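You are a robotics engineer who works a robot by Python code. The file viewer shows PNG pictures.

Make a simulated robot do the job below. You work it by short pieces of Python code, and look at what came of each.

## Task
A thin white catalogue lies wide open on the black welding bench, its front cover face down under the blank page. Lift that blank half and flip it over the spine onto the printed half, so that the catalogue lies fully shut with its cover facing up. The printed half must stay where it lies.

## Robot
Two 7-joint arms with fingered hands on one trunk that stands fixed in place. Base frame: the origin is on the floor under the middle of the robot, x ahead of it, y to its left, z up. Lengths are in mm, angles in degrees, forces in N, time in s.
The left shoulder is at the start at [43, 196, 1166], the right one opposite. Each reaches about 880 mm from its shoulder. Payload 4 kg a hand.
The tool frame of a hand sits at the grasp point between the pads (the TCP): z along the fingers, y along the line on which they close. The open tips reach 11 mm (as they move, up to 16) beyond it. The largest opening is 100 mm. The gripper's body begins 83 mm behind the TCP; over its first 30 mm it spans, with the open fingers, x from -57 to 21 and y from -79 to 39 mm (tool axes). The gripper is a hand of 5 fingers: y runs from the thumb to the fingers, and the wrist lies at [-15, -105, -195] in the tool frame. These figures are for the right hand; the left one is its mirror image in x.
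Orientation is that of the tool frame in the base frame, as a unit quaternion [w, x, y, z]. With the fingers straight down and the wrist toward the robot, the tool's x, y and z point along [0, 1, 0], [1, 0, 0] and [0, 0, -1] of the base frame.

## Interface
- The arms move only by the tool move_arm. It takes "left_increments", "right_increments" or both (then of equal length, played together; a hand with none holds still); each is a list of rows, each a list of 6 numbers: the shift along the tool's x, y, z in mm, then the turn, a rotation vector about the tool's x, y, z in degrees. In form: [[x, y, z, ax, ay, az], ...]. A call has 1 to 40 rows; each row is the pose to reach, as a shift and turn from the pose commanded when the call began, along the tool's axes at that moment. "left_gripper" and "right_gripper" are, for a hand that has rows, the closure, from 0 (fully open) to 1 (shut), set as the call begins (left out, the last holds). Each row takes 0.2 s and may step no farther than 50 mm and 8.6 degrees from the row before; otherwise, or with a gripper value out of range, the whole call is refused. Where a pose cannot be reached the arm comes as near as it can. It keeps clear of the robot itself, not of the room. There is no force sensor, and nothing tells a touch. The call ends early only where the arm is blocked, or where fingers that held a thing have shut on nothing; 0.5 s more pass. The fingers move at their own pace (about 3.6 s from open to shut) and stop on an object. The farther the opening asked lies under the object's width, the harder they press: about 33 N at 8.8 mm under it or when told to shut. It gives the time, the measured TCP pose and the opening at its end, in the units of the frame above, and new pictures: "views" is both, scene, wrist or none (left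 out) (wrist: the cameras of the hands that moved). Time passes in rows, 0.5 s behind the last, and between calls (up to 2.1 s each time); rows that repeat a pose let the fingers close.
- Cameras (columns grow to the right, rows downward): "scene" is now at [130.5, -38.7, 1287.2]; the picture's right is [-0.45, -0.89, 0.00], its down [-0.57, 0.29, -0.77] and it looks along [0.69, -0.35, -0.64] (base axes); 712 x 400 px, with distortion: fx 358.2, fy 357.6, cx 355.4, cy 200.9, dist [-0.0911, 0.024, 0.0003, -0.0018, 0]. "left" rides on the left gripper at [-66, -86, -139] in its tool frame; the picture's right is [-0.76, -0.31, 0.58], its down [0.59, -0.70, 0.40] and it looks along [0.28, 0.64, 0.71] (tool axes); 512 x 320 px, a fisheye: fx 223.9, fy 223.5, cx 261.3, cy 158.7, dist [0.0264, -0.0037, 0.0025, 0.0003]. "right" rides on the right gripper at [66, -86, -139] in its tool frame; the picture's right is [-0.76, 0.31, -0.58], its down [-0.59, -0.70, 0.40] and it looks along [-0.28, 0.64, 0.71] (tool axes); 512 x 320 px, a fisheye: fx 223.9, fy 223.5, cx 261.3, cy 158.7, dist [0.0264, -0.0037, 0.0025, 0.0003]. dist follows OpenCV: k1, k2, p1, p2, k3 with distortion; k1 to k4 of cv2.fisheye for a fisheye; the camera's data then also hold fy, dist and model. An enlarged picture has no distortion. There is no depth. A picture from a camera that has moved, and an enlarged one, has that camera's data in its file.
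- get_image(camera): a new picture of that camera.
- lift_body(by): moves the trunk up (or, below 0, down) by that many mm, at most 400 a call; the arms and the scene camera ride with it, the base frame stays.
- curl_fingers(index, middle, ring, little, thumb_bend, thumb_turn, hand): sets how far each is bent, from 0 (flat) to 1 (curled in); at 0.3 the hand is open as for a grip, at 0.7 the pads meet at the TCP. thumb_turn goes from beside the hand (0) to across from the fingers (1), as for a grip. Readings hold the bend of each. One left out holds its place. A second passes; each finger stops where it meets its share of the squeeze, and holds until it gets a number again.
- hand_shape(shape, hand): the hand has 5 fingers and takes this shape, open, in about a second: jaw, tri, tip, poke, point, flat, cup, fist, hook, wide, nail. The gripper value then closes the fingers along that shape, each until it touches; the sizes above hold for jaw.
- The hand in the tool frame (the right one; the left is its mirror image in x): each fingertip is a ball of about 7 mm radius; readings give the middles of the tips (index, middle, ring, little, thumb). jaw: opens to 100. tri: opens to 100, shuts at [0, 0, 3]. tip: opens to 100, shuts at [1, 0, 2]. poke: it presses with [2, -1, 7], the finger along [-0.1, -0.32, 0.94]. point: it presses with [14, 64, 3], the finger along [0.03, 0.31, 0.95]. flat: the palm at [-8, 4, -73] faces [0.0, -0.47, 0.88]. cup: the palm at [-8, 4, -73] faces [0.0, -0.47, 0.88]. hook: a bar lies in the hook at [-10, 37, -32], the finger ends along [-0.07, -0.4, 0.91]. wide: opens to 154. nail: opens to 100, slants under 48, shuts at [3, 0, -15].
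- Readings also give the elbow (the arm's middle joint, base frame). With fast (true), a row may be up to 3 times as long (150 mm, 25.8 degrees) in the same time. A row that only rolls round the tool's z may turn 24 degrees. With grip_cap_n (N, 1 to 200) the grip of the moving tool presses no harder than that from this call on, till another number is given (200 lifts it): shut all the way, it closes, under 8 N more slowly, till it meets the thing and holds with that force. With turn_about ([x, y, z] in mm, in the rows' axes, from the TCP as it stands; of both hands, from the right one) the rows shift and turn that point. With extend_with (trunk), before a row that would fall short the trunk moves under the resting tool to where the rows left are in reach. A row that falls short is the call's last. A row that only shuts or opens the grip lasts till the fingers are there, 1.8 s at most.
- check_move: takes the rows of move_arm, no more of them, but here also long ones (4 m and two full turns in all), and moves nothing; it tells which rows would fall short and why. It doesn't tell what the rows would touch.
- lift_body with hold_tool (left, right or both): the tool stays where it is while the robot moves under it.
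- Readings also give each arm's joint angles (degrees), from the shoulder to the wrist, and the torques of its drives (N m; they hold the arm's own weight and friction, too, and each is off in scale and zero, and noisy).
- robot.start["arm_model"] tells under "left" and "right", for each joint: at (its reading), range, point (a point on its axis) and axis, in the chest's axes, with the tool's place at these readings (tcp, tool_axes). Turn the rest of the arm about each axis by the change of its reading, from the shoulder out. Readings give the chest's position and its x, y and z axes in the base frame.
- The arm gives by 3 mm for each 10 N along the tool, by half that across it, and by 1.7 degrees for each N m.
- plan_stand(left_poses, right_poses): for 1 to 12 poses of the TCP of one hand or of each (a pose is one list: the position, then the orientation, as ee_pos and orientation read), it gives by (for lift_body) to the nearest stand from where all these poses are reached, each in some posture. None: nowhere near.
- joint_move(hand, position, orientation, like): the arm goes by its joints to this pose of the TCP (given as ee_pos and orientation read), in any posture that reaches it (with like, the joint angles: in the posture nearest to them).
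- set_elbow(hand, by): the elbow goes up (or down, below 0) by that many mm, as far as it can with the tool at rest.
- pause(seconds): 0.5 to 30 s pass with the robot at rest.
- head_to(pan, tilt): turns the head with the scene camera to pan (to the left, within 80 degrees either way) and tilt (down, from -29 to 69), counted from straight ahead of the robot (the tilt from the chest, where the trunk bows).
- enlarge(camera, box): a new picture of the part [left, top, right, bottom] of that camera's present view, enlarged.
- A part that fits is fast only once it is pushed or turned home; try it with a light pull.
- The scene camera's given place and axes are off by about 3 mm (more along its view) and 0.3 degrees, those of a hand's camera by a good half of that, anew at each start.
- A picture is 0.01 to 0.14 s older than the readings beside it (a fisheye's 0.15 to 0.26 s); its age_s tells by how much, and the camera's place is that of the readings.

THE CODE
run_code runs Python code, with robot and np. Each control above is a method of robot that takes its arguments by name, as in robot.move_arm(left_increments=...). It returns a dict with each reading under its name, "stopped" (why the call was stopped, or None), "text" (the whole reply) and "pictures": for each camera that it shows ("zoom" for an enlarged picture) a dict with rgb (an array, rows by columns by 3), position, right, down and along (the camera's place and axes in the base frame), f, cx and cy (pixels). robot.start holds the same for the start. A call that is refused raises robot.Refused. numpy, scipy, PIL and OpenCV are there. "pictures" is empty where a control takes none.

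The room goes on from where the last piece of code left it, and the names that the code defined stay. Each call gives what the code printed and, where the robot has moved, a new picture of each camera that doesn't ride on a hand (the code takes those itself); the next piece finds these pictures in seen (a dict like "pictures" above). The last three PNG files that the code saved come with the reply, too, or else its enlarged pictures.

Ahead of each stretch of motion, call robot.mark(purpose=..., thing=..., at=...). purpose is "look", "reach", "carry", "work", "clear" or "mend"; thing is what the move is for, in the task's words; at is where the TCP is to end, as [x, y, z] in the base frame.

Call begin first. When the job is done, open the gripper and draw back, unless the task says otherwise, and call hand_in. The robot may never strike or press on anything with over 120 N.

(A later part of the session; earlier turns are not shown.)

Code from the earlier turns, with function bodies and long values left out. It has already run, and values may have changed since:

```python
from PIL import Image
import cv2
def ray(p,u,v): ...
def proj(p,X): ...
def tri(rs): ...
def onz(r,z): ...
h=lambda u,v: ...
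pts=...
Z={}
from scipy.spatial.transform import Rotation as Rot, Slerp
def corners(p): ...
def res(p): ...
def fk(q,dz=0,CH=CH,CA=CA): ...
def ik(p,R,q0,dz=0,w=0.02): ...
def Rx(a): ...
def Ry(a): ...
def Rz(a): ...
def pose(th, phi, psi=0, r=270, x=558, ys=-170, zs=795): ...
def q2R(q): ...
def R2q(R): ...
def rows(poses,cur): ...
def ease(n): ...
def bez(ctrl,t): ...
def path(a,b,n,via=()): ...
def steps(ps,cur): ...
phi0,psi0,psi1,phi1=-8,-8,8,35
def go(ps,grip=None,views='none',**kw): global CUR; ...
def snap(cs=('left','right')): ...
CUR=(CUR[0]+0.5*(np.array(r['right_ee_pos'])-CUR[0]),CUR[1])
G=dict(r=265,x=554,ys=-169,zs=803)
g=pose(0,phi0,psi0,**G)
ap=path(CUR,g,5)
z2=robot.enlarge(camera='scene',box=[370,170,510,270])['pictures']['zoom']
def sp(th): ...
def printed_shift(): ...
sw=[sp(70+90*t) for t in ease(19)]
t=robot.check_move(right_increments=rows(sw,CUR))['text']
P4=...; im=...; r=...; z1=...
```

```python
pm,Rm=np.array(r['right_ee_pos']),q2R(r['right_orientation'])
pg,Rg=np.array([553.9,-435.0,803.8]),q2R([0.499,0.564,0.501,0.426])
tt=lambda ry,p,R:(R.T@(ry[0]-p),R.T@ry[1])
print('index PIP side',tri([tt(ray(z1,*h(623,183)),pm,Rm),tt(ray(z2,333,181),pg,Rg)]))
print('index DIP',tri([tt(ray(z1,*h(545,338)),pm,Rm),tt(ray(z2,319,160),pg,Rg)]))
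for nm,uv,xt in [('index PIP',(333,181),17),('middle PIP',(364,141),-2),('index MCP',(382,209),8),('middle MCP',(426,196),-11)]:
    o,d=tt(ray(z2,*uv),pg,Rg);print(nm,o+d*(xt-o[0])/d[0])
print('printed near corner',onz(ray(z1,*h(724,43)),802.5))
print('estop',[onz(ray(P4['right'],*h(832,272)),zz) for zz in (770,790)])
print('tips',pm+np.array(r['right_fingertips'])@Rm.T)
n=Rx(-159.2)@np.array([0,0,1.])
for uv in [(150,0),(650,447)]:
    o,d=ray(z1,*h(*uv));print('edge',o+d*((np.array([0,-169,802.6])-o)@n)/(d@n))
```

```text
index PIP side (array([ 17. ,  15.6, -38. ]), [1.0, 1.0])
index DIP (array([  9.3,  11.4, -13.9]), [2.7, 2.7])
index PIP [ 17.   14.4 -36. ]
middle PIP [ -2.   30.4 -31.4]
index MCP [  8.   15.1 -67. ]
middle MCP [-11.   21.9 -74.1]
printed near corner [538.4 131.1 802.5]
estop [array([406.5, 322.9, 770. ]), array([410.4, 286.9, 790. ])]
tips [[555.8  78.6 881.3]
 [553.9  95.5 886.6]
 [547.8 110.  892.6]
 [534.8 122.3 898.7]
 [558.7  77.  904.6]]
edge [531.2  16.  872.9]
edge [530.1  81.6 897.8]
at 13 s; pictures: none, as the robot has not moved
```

```python
tip0=np.array([6.6,10.6,3.1]);tip1=np.array([6.3,19.5,3.8])
T0=CUR[0]+CUR[1]@tip0
rad=np.hypot(T0[1]+169,T0[2]-802.6);a0=np.arctan2(T0[2]-802.6,T0[1]+169);a1=np.arcsin((815-802.6)/rad)
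lw=[]
for i,t in enumerate(ease(9)):
    R=pose(160+16*t,12+19*t,psi0,**G)[1]
    a=a0+(a1-a0)*t
    T=np.array([T0[0]+(548.5-T0[0])*t*t,-169+rad*np.cos(a),802.6+rad*np.sin(a)])
    lw.append((T-R@(tip0+(tip1-tip0)*t),R))
print(steps(lw,CUR),[p for p,_ in lw])
e=lw[-1]
for nm,v in dict(mPIP=[-11,34,-31],rPIP=[-27,32,-35],mtip=[-11,20,4],body=[-20,39,-83]).items(): print(nm,e[0]+e[1]@np.array(v))
t=robot.check_move(right_increments=rows(lw+[(e[0]+[-35,0,0],e[1]),(e[0]+[-80,-60,100],e[1])],CUR))['text'];print(t)
if t.startswith('every'):
    robot.mark(purpose='work',thing='blank half of the catalogue',at=[float(v) for v in e[0]])
    r=go(lw,grip=0.75)
    print('tips',np.array(r['right_ee_pos'])+np.array(r['right_fingertips'])@q2R(r['right_orientation']).T)
    P5=snap()
    z1=robot.enlarge(camera='right',box=[190,130,330,270])['pictures']['zoom']
    im=Image.fromarray(z1['rgb']); im.resize((im.width*2,im.height*2),Image.LANCZOS).save('z1.png')
```

```text
(np.float64(10.107037018678266), np.float64(4.122661473942534)) [array([554.2,  80.7, 891.7]), array([554.6,  82.5, 886.5]), array([555. ,  84.9, 878.9]), array([555.3,  87.5, 869.8]), array([555.4,  89.9, 859.9]), array([555.3,  91.8, 850.4]), array([555. ,  93.2, 842.3]), array([554.7,  94. , 836.6]), array([554.6,  94.3, 834.5])]
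mPIP [509.4 101.8 822.4]
rPIP [505.2 116.7 828.4]
mtip [546.3 107.  816.9]
body [461.6 101.8 845.3]
every row is in reach
right fingertips at the last pose, as now bent (base frame): [[471.0, 30.0, 922.0], [470.0, 47.0, 923.0], [464.0, 63.0, 928.0], [453.0, 76.0, 934.0], [482.0, 34.0, 943.0]]
time_s: 15.7
right_ee_pos: [555.2, 94.8, 833.2]
right_orientation: [-0.412, 0.624, -0.601, 0.283]
right_gripper_width: 25.3
right_shape: jaw
right_bend: [0.6, 0.6, 0.6, 0.6, 0.6, 1.0]
right_fingertips: [[6.0, 20.5, 4.1], [-11.2, 20.2, 4.8], [-26.7, 20.4, 1.1], [-41.8, 22.5, -10.8], [0.0, -19.6, 2.9]]
right_joint angles: [96.3, 7.1, -116.6, 93.0, 64.7, -53.9, -86.2]
right_joint torques: [20.26, 1.11, 8.89, -1.67, -0.64, -0.01, -0.07]
right_elbow: [383.6, -210.0, 1162.1]
right joints allow a turn about the tool's z of: [140.0, -140.0]
trunk travel left (down, up): [-364.0, 383.0]
chest position: [22.8, -0.6, 1167.0]
chest axes: [[0.997, 0.0001, -0.078], [-0.0001, 1.0, -0.0001], [0.078, 0.0001, 0.997]]
head pan, tilt: [-26.9, 39.4]
aim [554.6  94.3 834.5] [-0.412, 0.624, -0.6, 0.284] stopped None
tips [[548.8  90.9 812.8]
 [547.5 107.9 815.1]
 [542.4 122.5 819. ]
 [529.5 135.4 825.3]
 [567.8  94.1 848.5]]
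at 16 s; pictures: scene, left.png, right.png, z1.png
```

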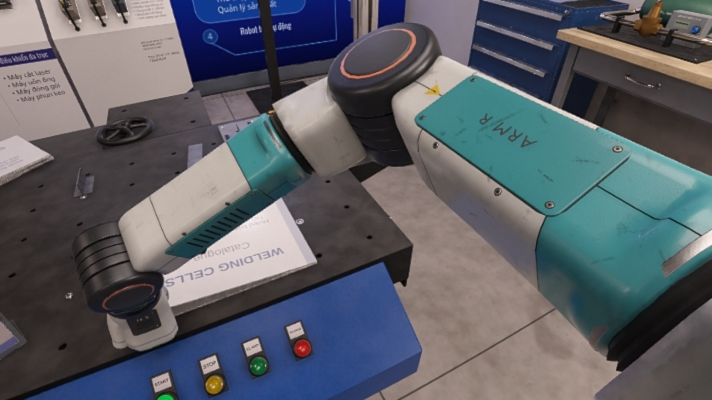

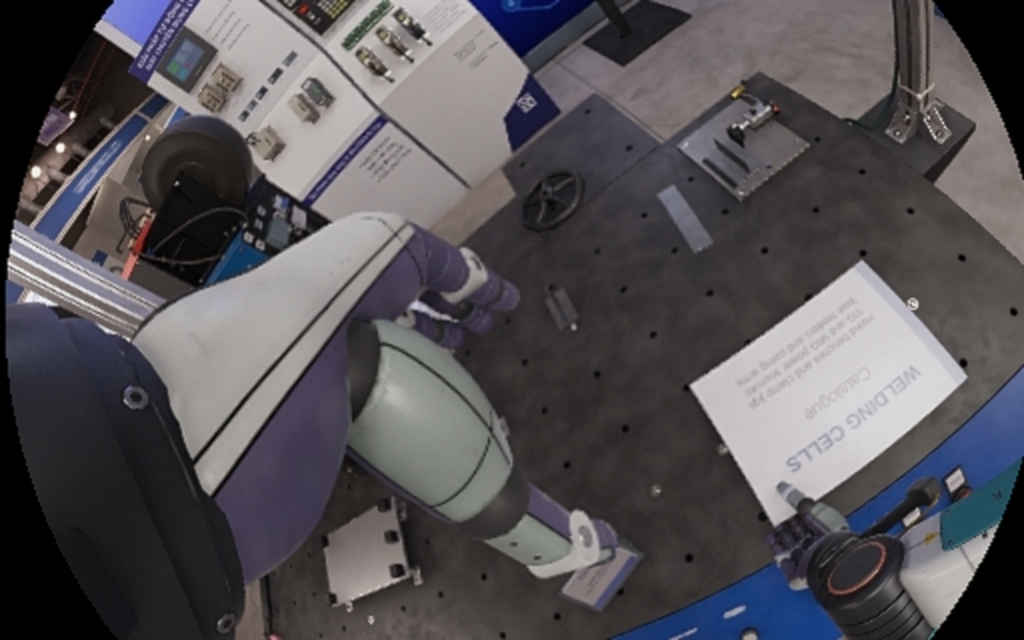

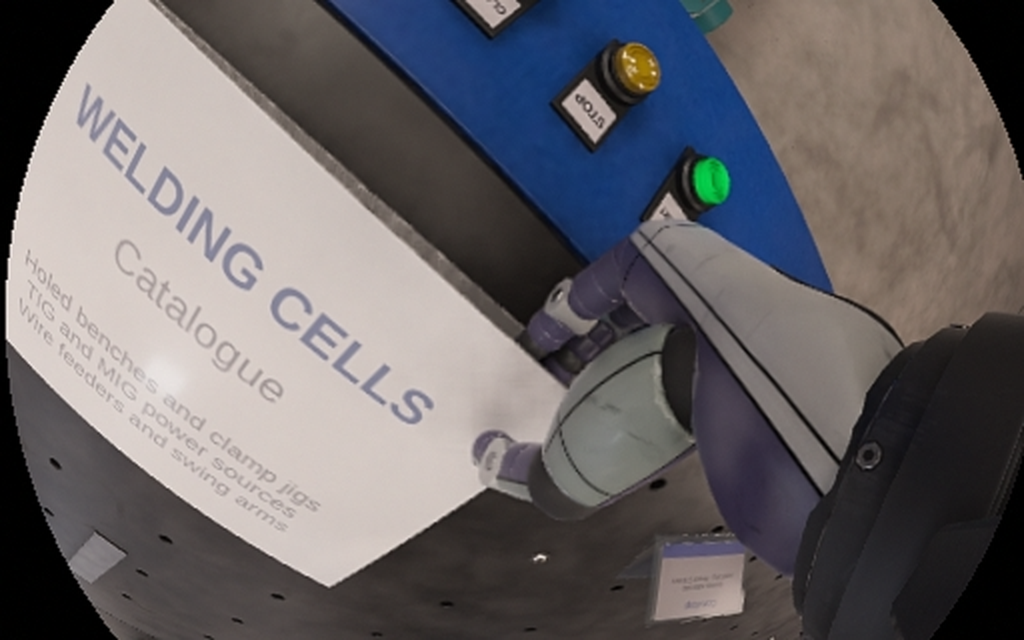

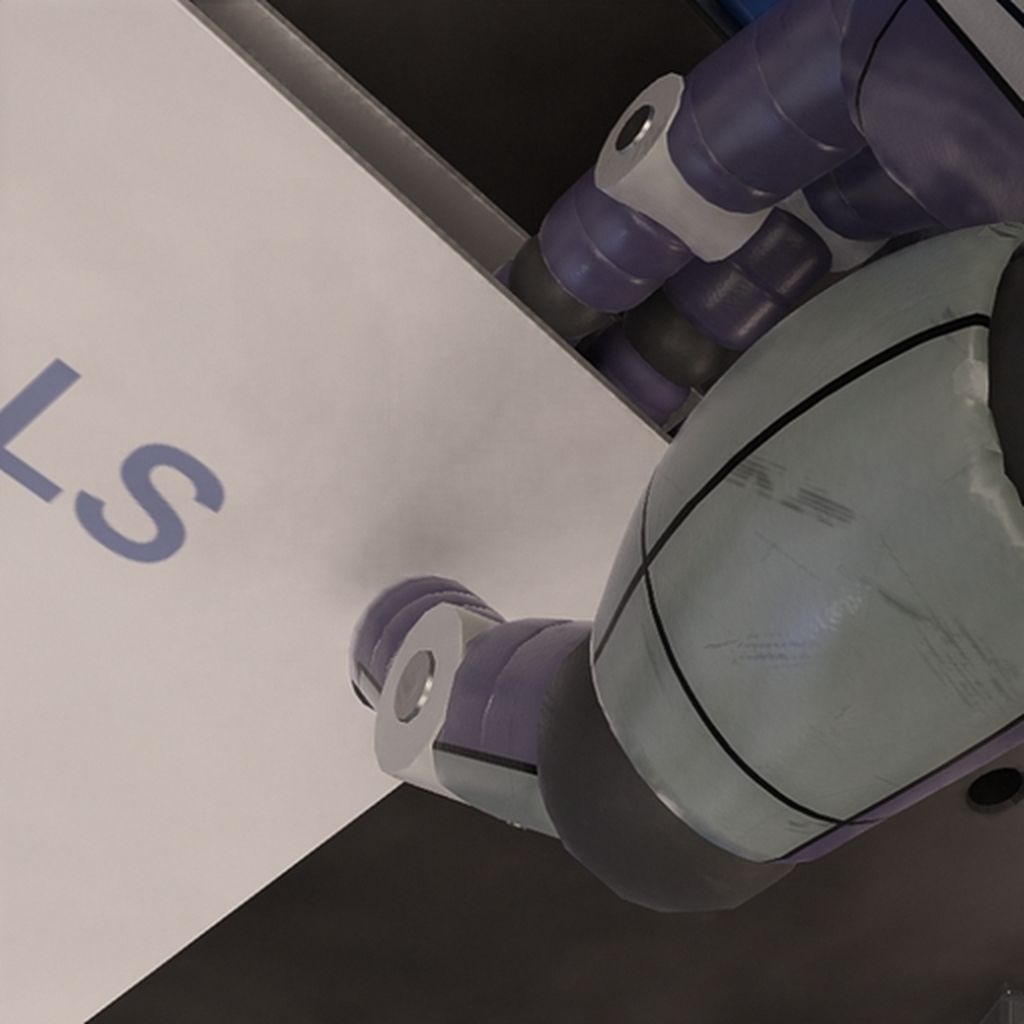

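```python
E=[onz(ray(z1,*h(*uv)),800) for uv in [(265,0),(530,237)]];print('printed near edge',E)
if abs(E[0][0]-537)<6:
    e=(CUR[0]+[-33,0,2],CUR[1])
    robot.mark(purpose='clear',thing='blank half of the catalogue',at=[float(v) for v in e[0]])
    r=go(path(CUR,e,4))
    P6=snap()
```

```text
printed near edge [array([537. ,  43.2, 800. ]), array([536.8,  90.6, 800. ])]
time_s: 16.9
right_ee_pos: [521.6, 94.0, 836.3]
right_orientation: [-0.412, 0.624, -0.6, 0.284]
right_gripper_width: 24.8
right_shape: jaw
right_bend: [0.6, 0.6, 0.6, 0.6, 0.6, 1.0]
right_fingertips: [[6.2, 18.6, 4.3], [-11.2, 20.2, 4.8], [-26.7, 20.4, 1.1], [-41.8, 22.5, -10.8], [0.0, -19.6, 2.9]]
right_joint angles: [96.9, 7.9, -116.5, 99.9, 61.2, -56.7, -79.9]
right_joint torques: [18.83, 0.02, 8.75, -1.06, -0.39, -0.1, -0.1]
right_elbow: [387.6, -215.3, 1167.2]
right joints allow a turn about the tool's z of: [150.0, -140.0]
trunk travel left (down, up): [-364.0, 383.0]
chest position: [22.8, -0.6, 1167.0]
chest axes: [[0.997, 0.0001, -0.078], [-0.0001, 1.0, -0.0001], [0.078, 0.0001, 0.997]]
head pan, tilt: [-26.9, 39.4]
aim [521.6  94.3 836.5] [-0.412, 0.624, -0.6, 0.284] stopped None
at 17 s; pictures: scene, left.png, right.png
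```

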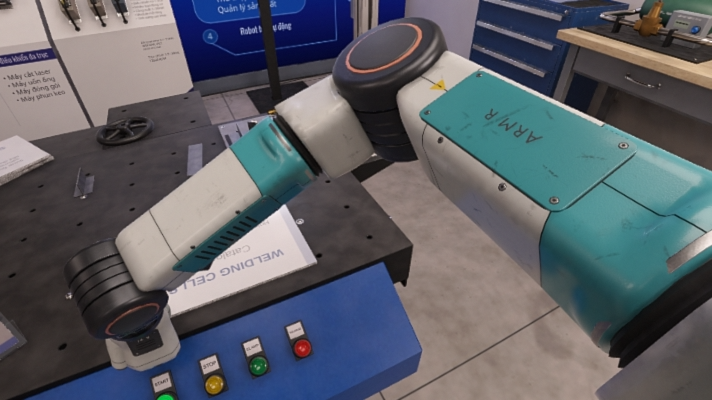

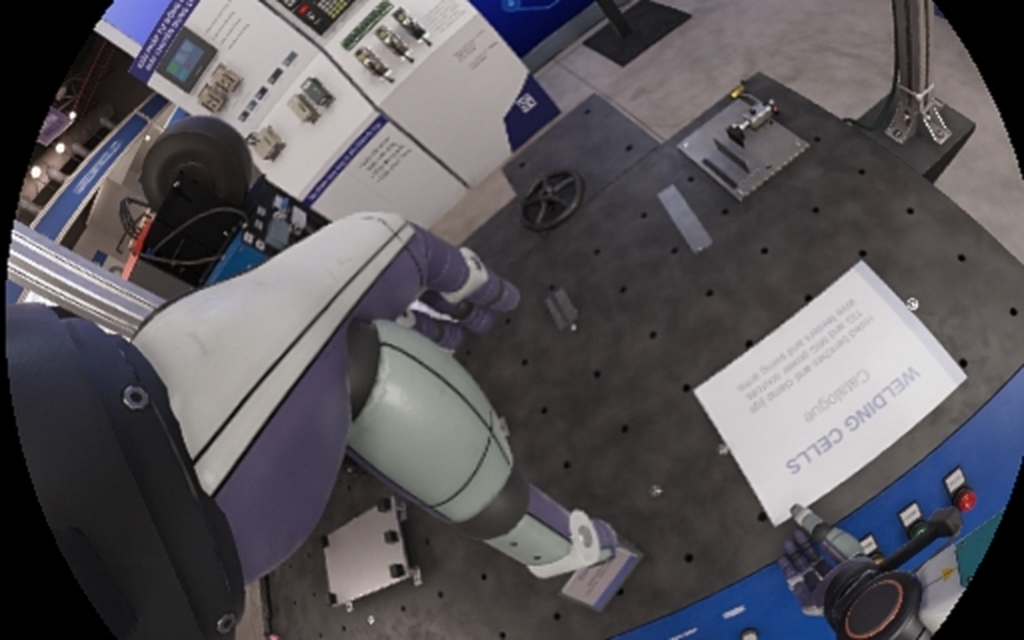

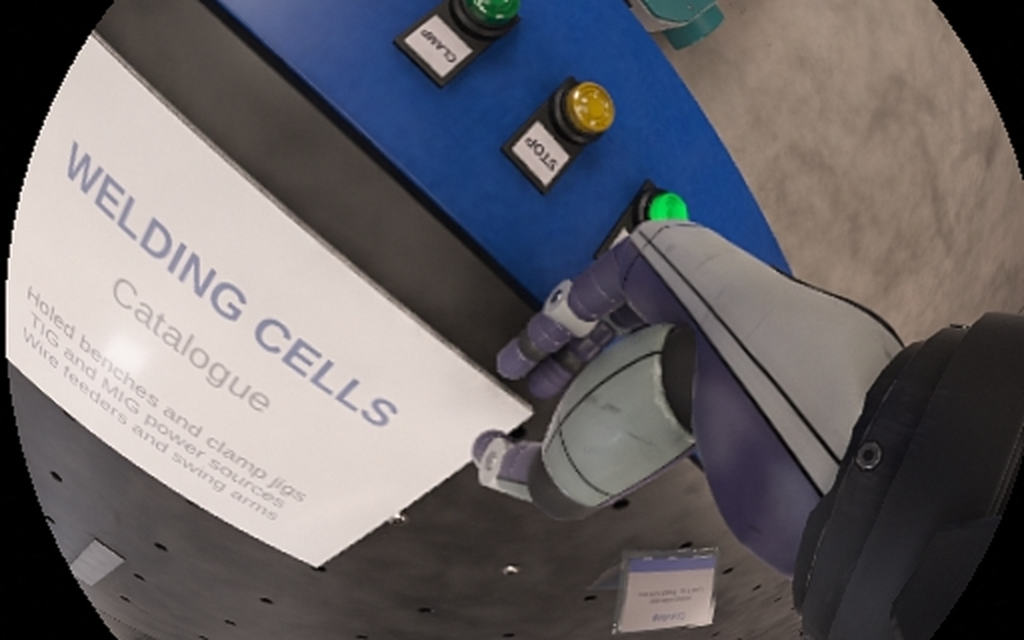

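```python
z1=robot.enlarge(camera='right',box=[205,150,285,230])['pictures']['zoom']
im=Image.fromarray(z1['rgb']); im.resize((im.width*2,im.height*2),Image.LANCZOS).save('z1.png')
e=(np.array([520,-170,1030.]),pose(125,20,psi0,**G)[1])
sl=Slerp([0,1],Rot.from_matrix([CUR[1],e[1]]))
ps=[(bez([CUR[0],CUR[0]+[-15,-10,150],e[0]],t),sl(min(t,1)).as_matrix()) for t in ease(12)]
print(steps(ps,CUR),ps[0][0],ps[1][0])
t=robot.check_move(right_increments=rows(ps,CUR))['text'];print(t)
if t.startswith('every'):
    robot.mark(purpose='clear',thing='catalogue',at=[float(v) for v in e[0]])
    r=go(ps,grip=0.0)
    printed_shift()
    z2=robot.enlarge(camera='scene',box=[100,185,350,340])['pictures']['zoom'];Image.fromarray(z2['rgb']).save('z2.png')
    z3=robot.enlarge(camera='scene',box=[115,280,235,348])['pictures']['zoom'];Image.fromarray(z3['rgb']).save('z3.png')
```

```text
(np.float64(45.10998830482217), np.float64(6.4515912785715015)) [521.   93.8 842.3] [519.5  91.5 858.1]
every row is in reach
right fingertips at the last pose, as now bent (base frame): [[517.0, -157.0, 1014.0], [515.0, -147.0, 1028.0], [510.0, -139.0, 1042.0], [496.0, -134.0, 1054.0], [529.0, -184.0, 1040.0]]
time_s: 19.7
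right_ee_pos: [518.0, -170.4, 1030.4]
right_orientation: [0.673, -0.334, 0.656, -0.07]
right_gripper_width: 99.9
right_shape: jaw
right_bend: [0.3, 0.3, 0.3, 0.3, 0.27, 0.98]
right_fingertips: [[6.3, 54.2, 0.0], [-10.7, 57.7, 3.9], [-28.6, 57.1, 1.3], [-44.5, 52.5, -20.9], [-0.6, -58.2, 2.9]]
right_joint angles: [107.5, 78.0, -113.7, 126.6, 108.9, -14.0, -139.7]
right_joint torques: [11.22, -2.58, 8.67, -0.16, -0.06, 0.82, 0.02]
right_elbow: [141.8, -524.0, 1177.5]
right joints allow a turn about the tool's z of: [0.0, -180.0]
trunk travel left (down, up): [-364.0, 383.0]
chest position: [22.6, -0.7, 1167.0]
chest axes: [[0.997, 0.0001, -0.0779], [-0.0001, 1.0, 0.0], [0.0779, 0.0, 0.997]]
head pan, tilt: [-26.9, 39.4]
aim [ 520. -170. 1030.] [0.675, -0.332, 0.656, -0.069] stopped None
PLfar scene shift [-4.5 -0.9  0. ]
PLfar left shift [-1.2  0.1  0. ]
PLnear scene shift [ 1.4 -0.3  0. ]
PLnear left shift [ 0.  -0.9  0. ]
at 20 s; pictures: scene, z1.png, z2.png, z3.png
```

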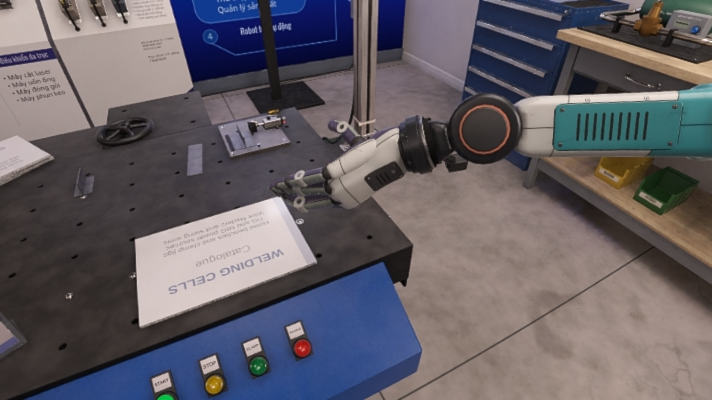

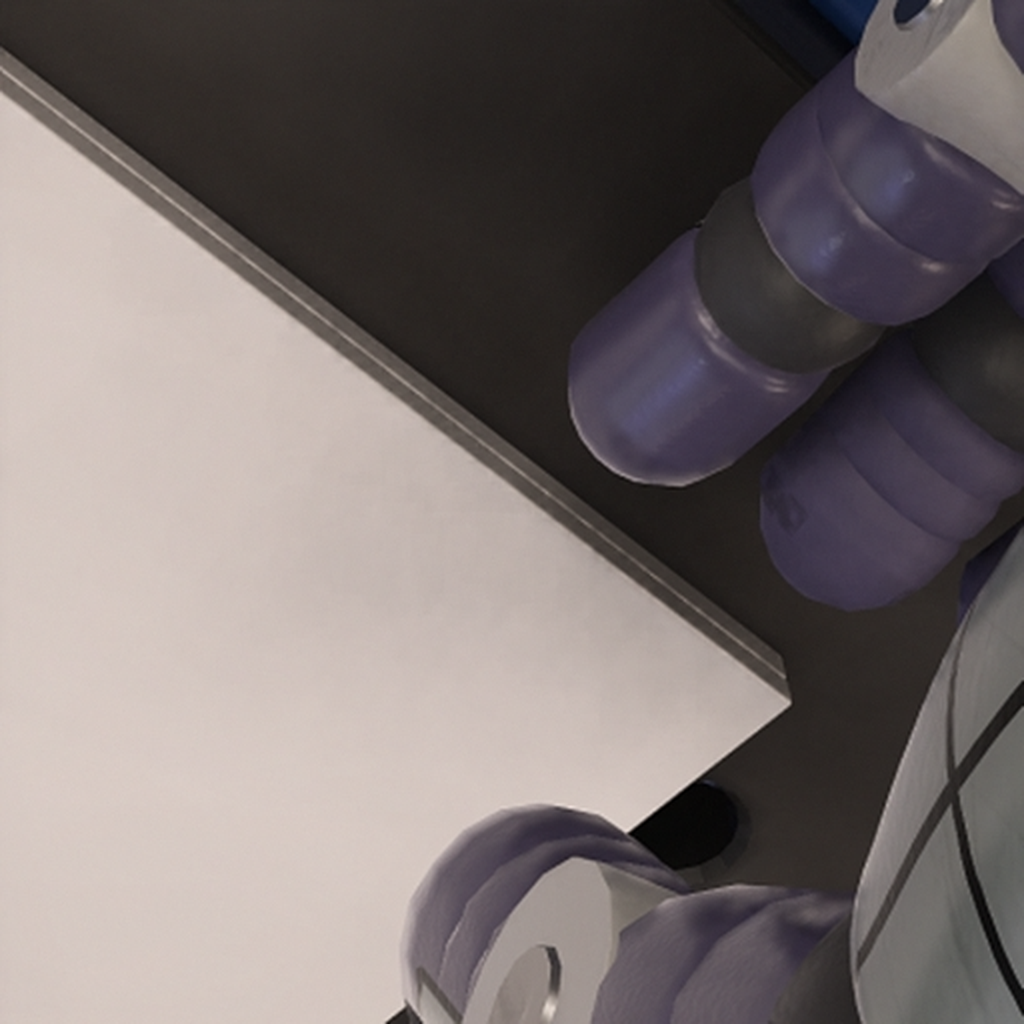

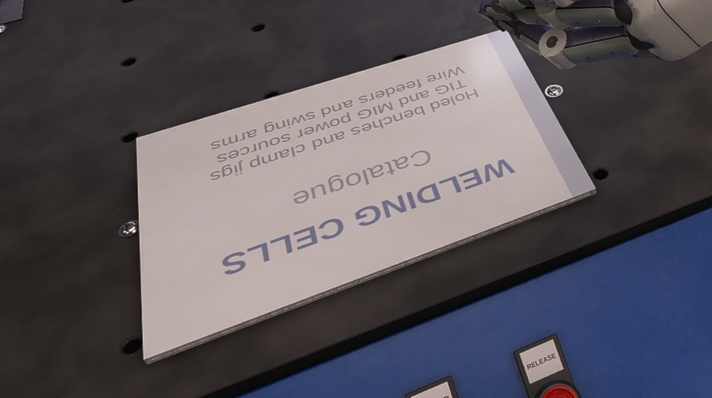

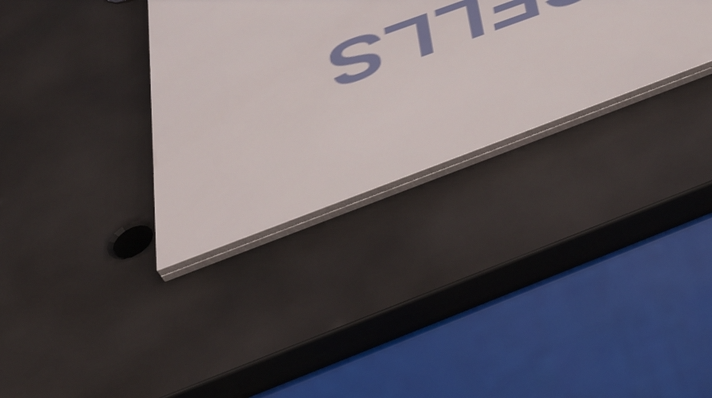

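Request:
hand_in()

```text
Handed in.
```

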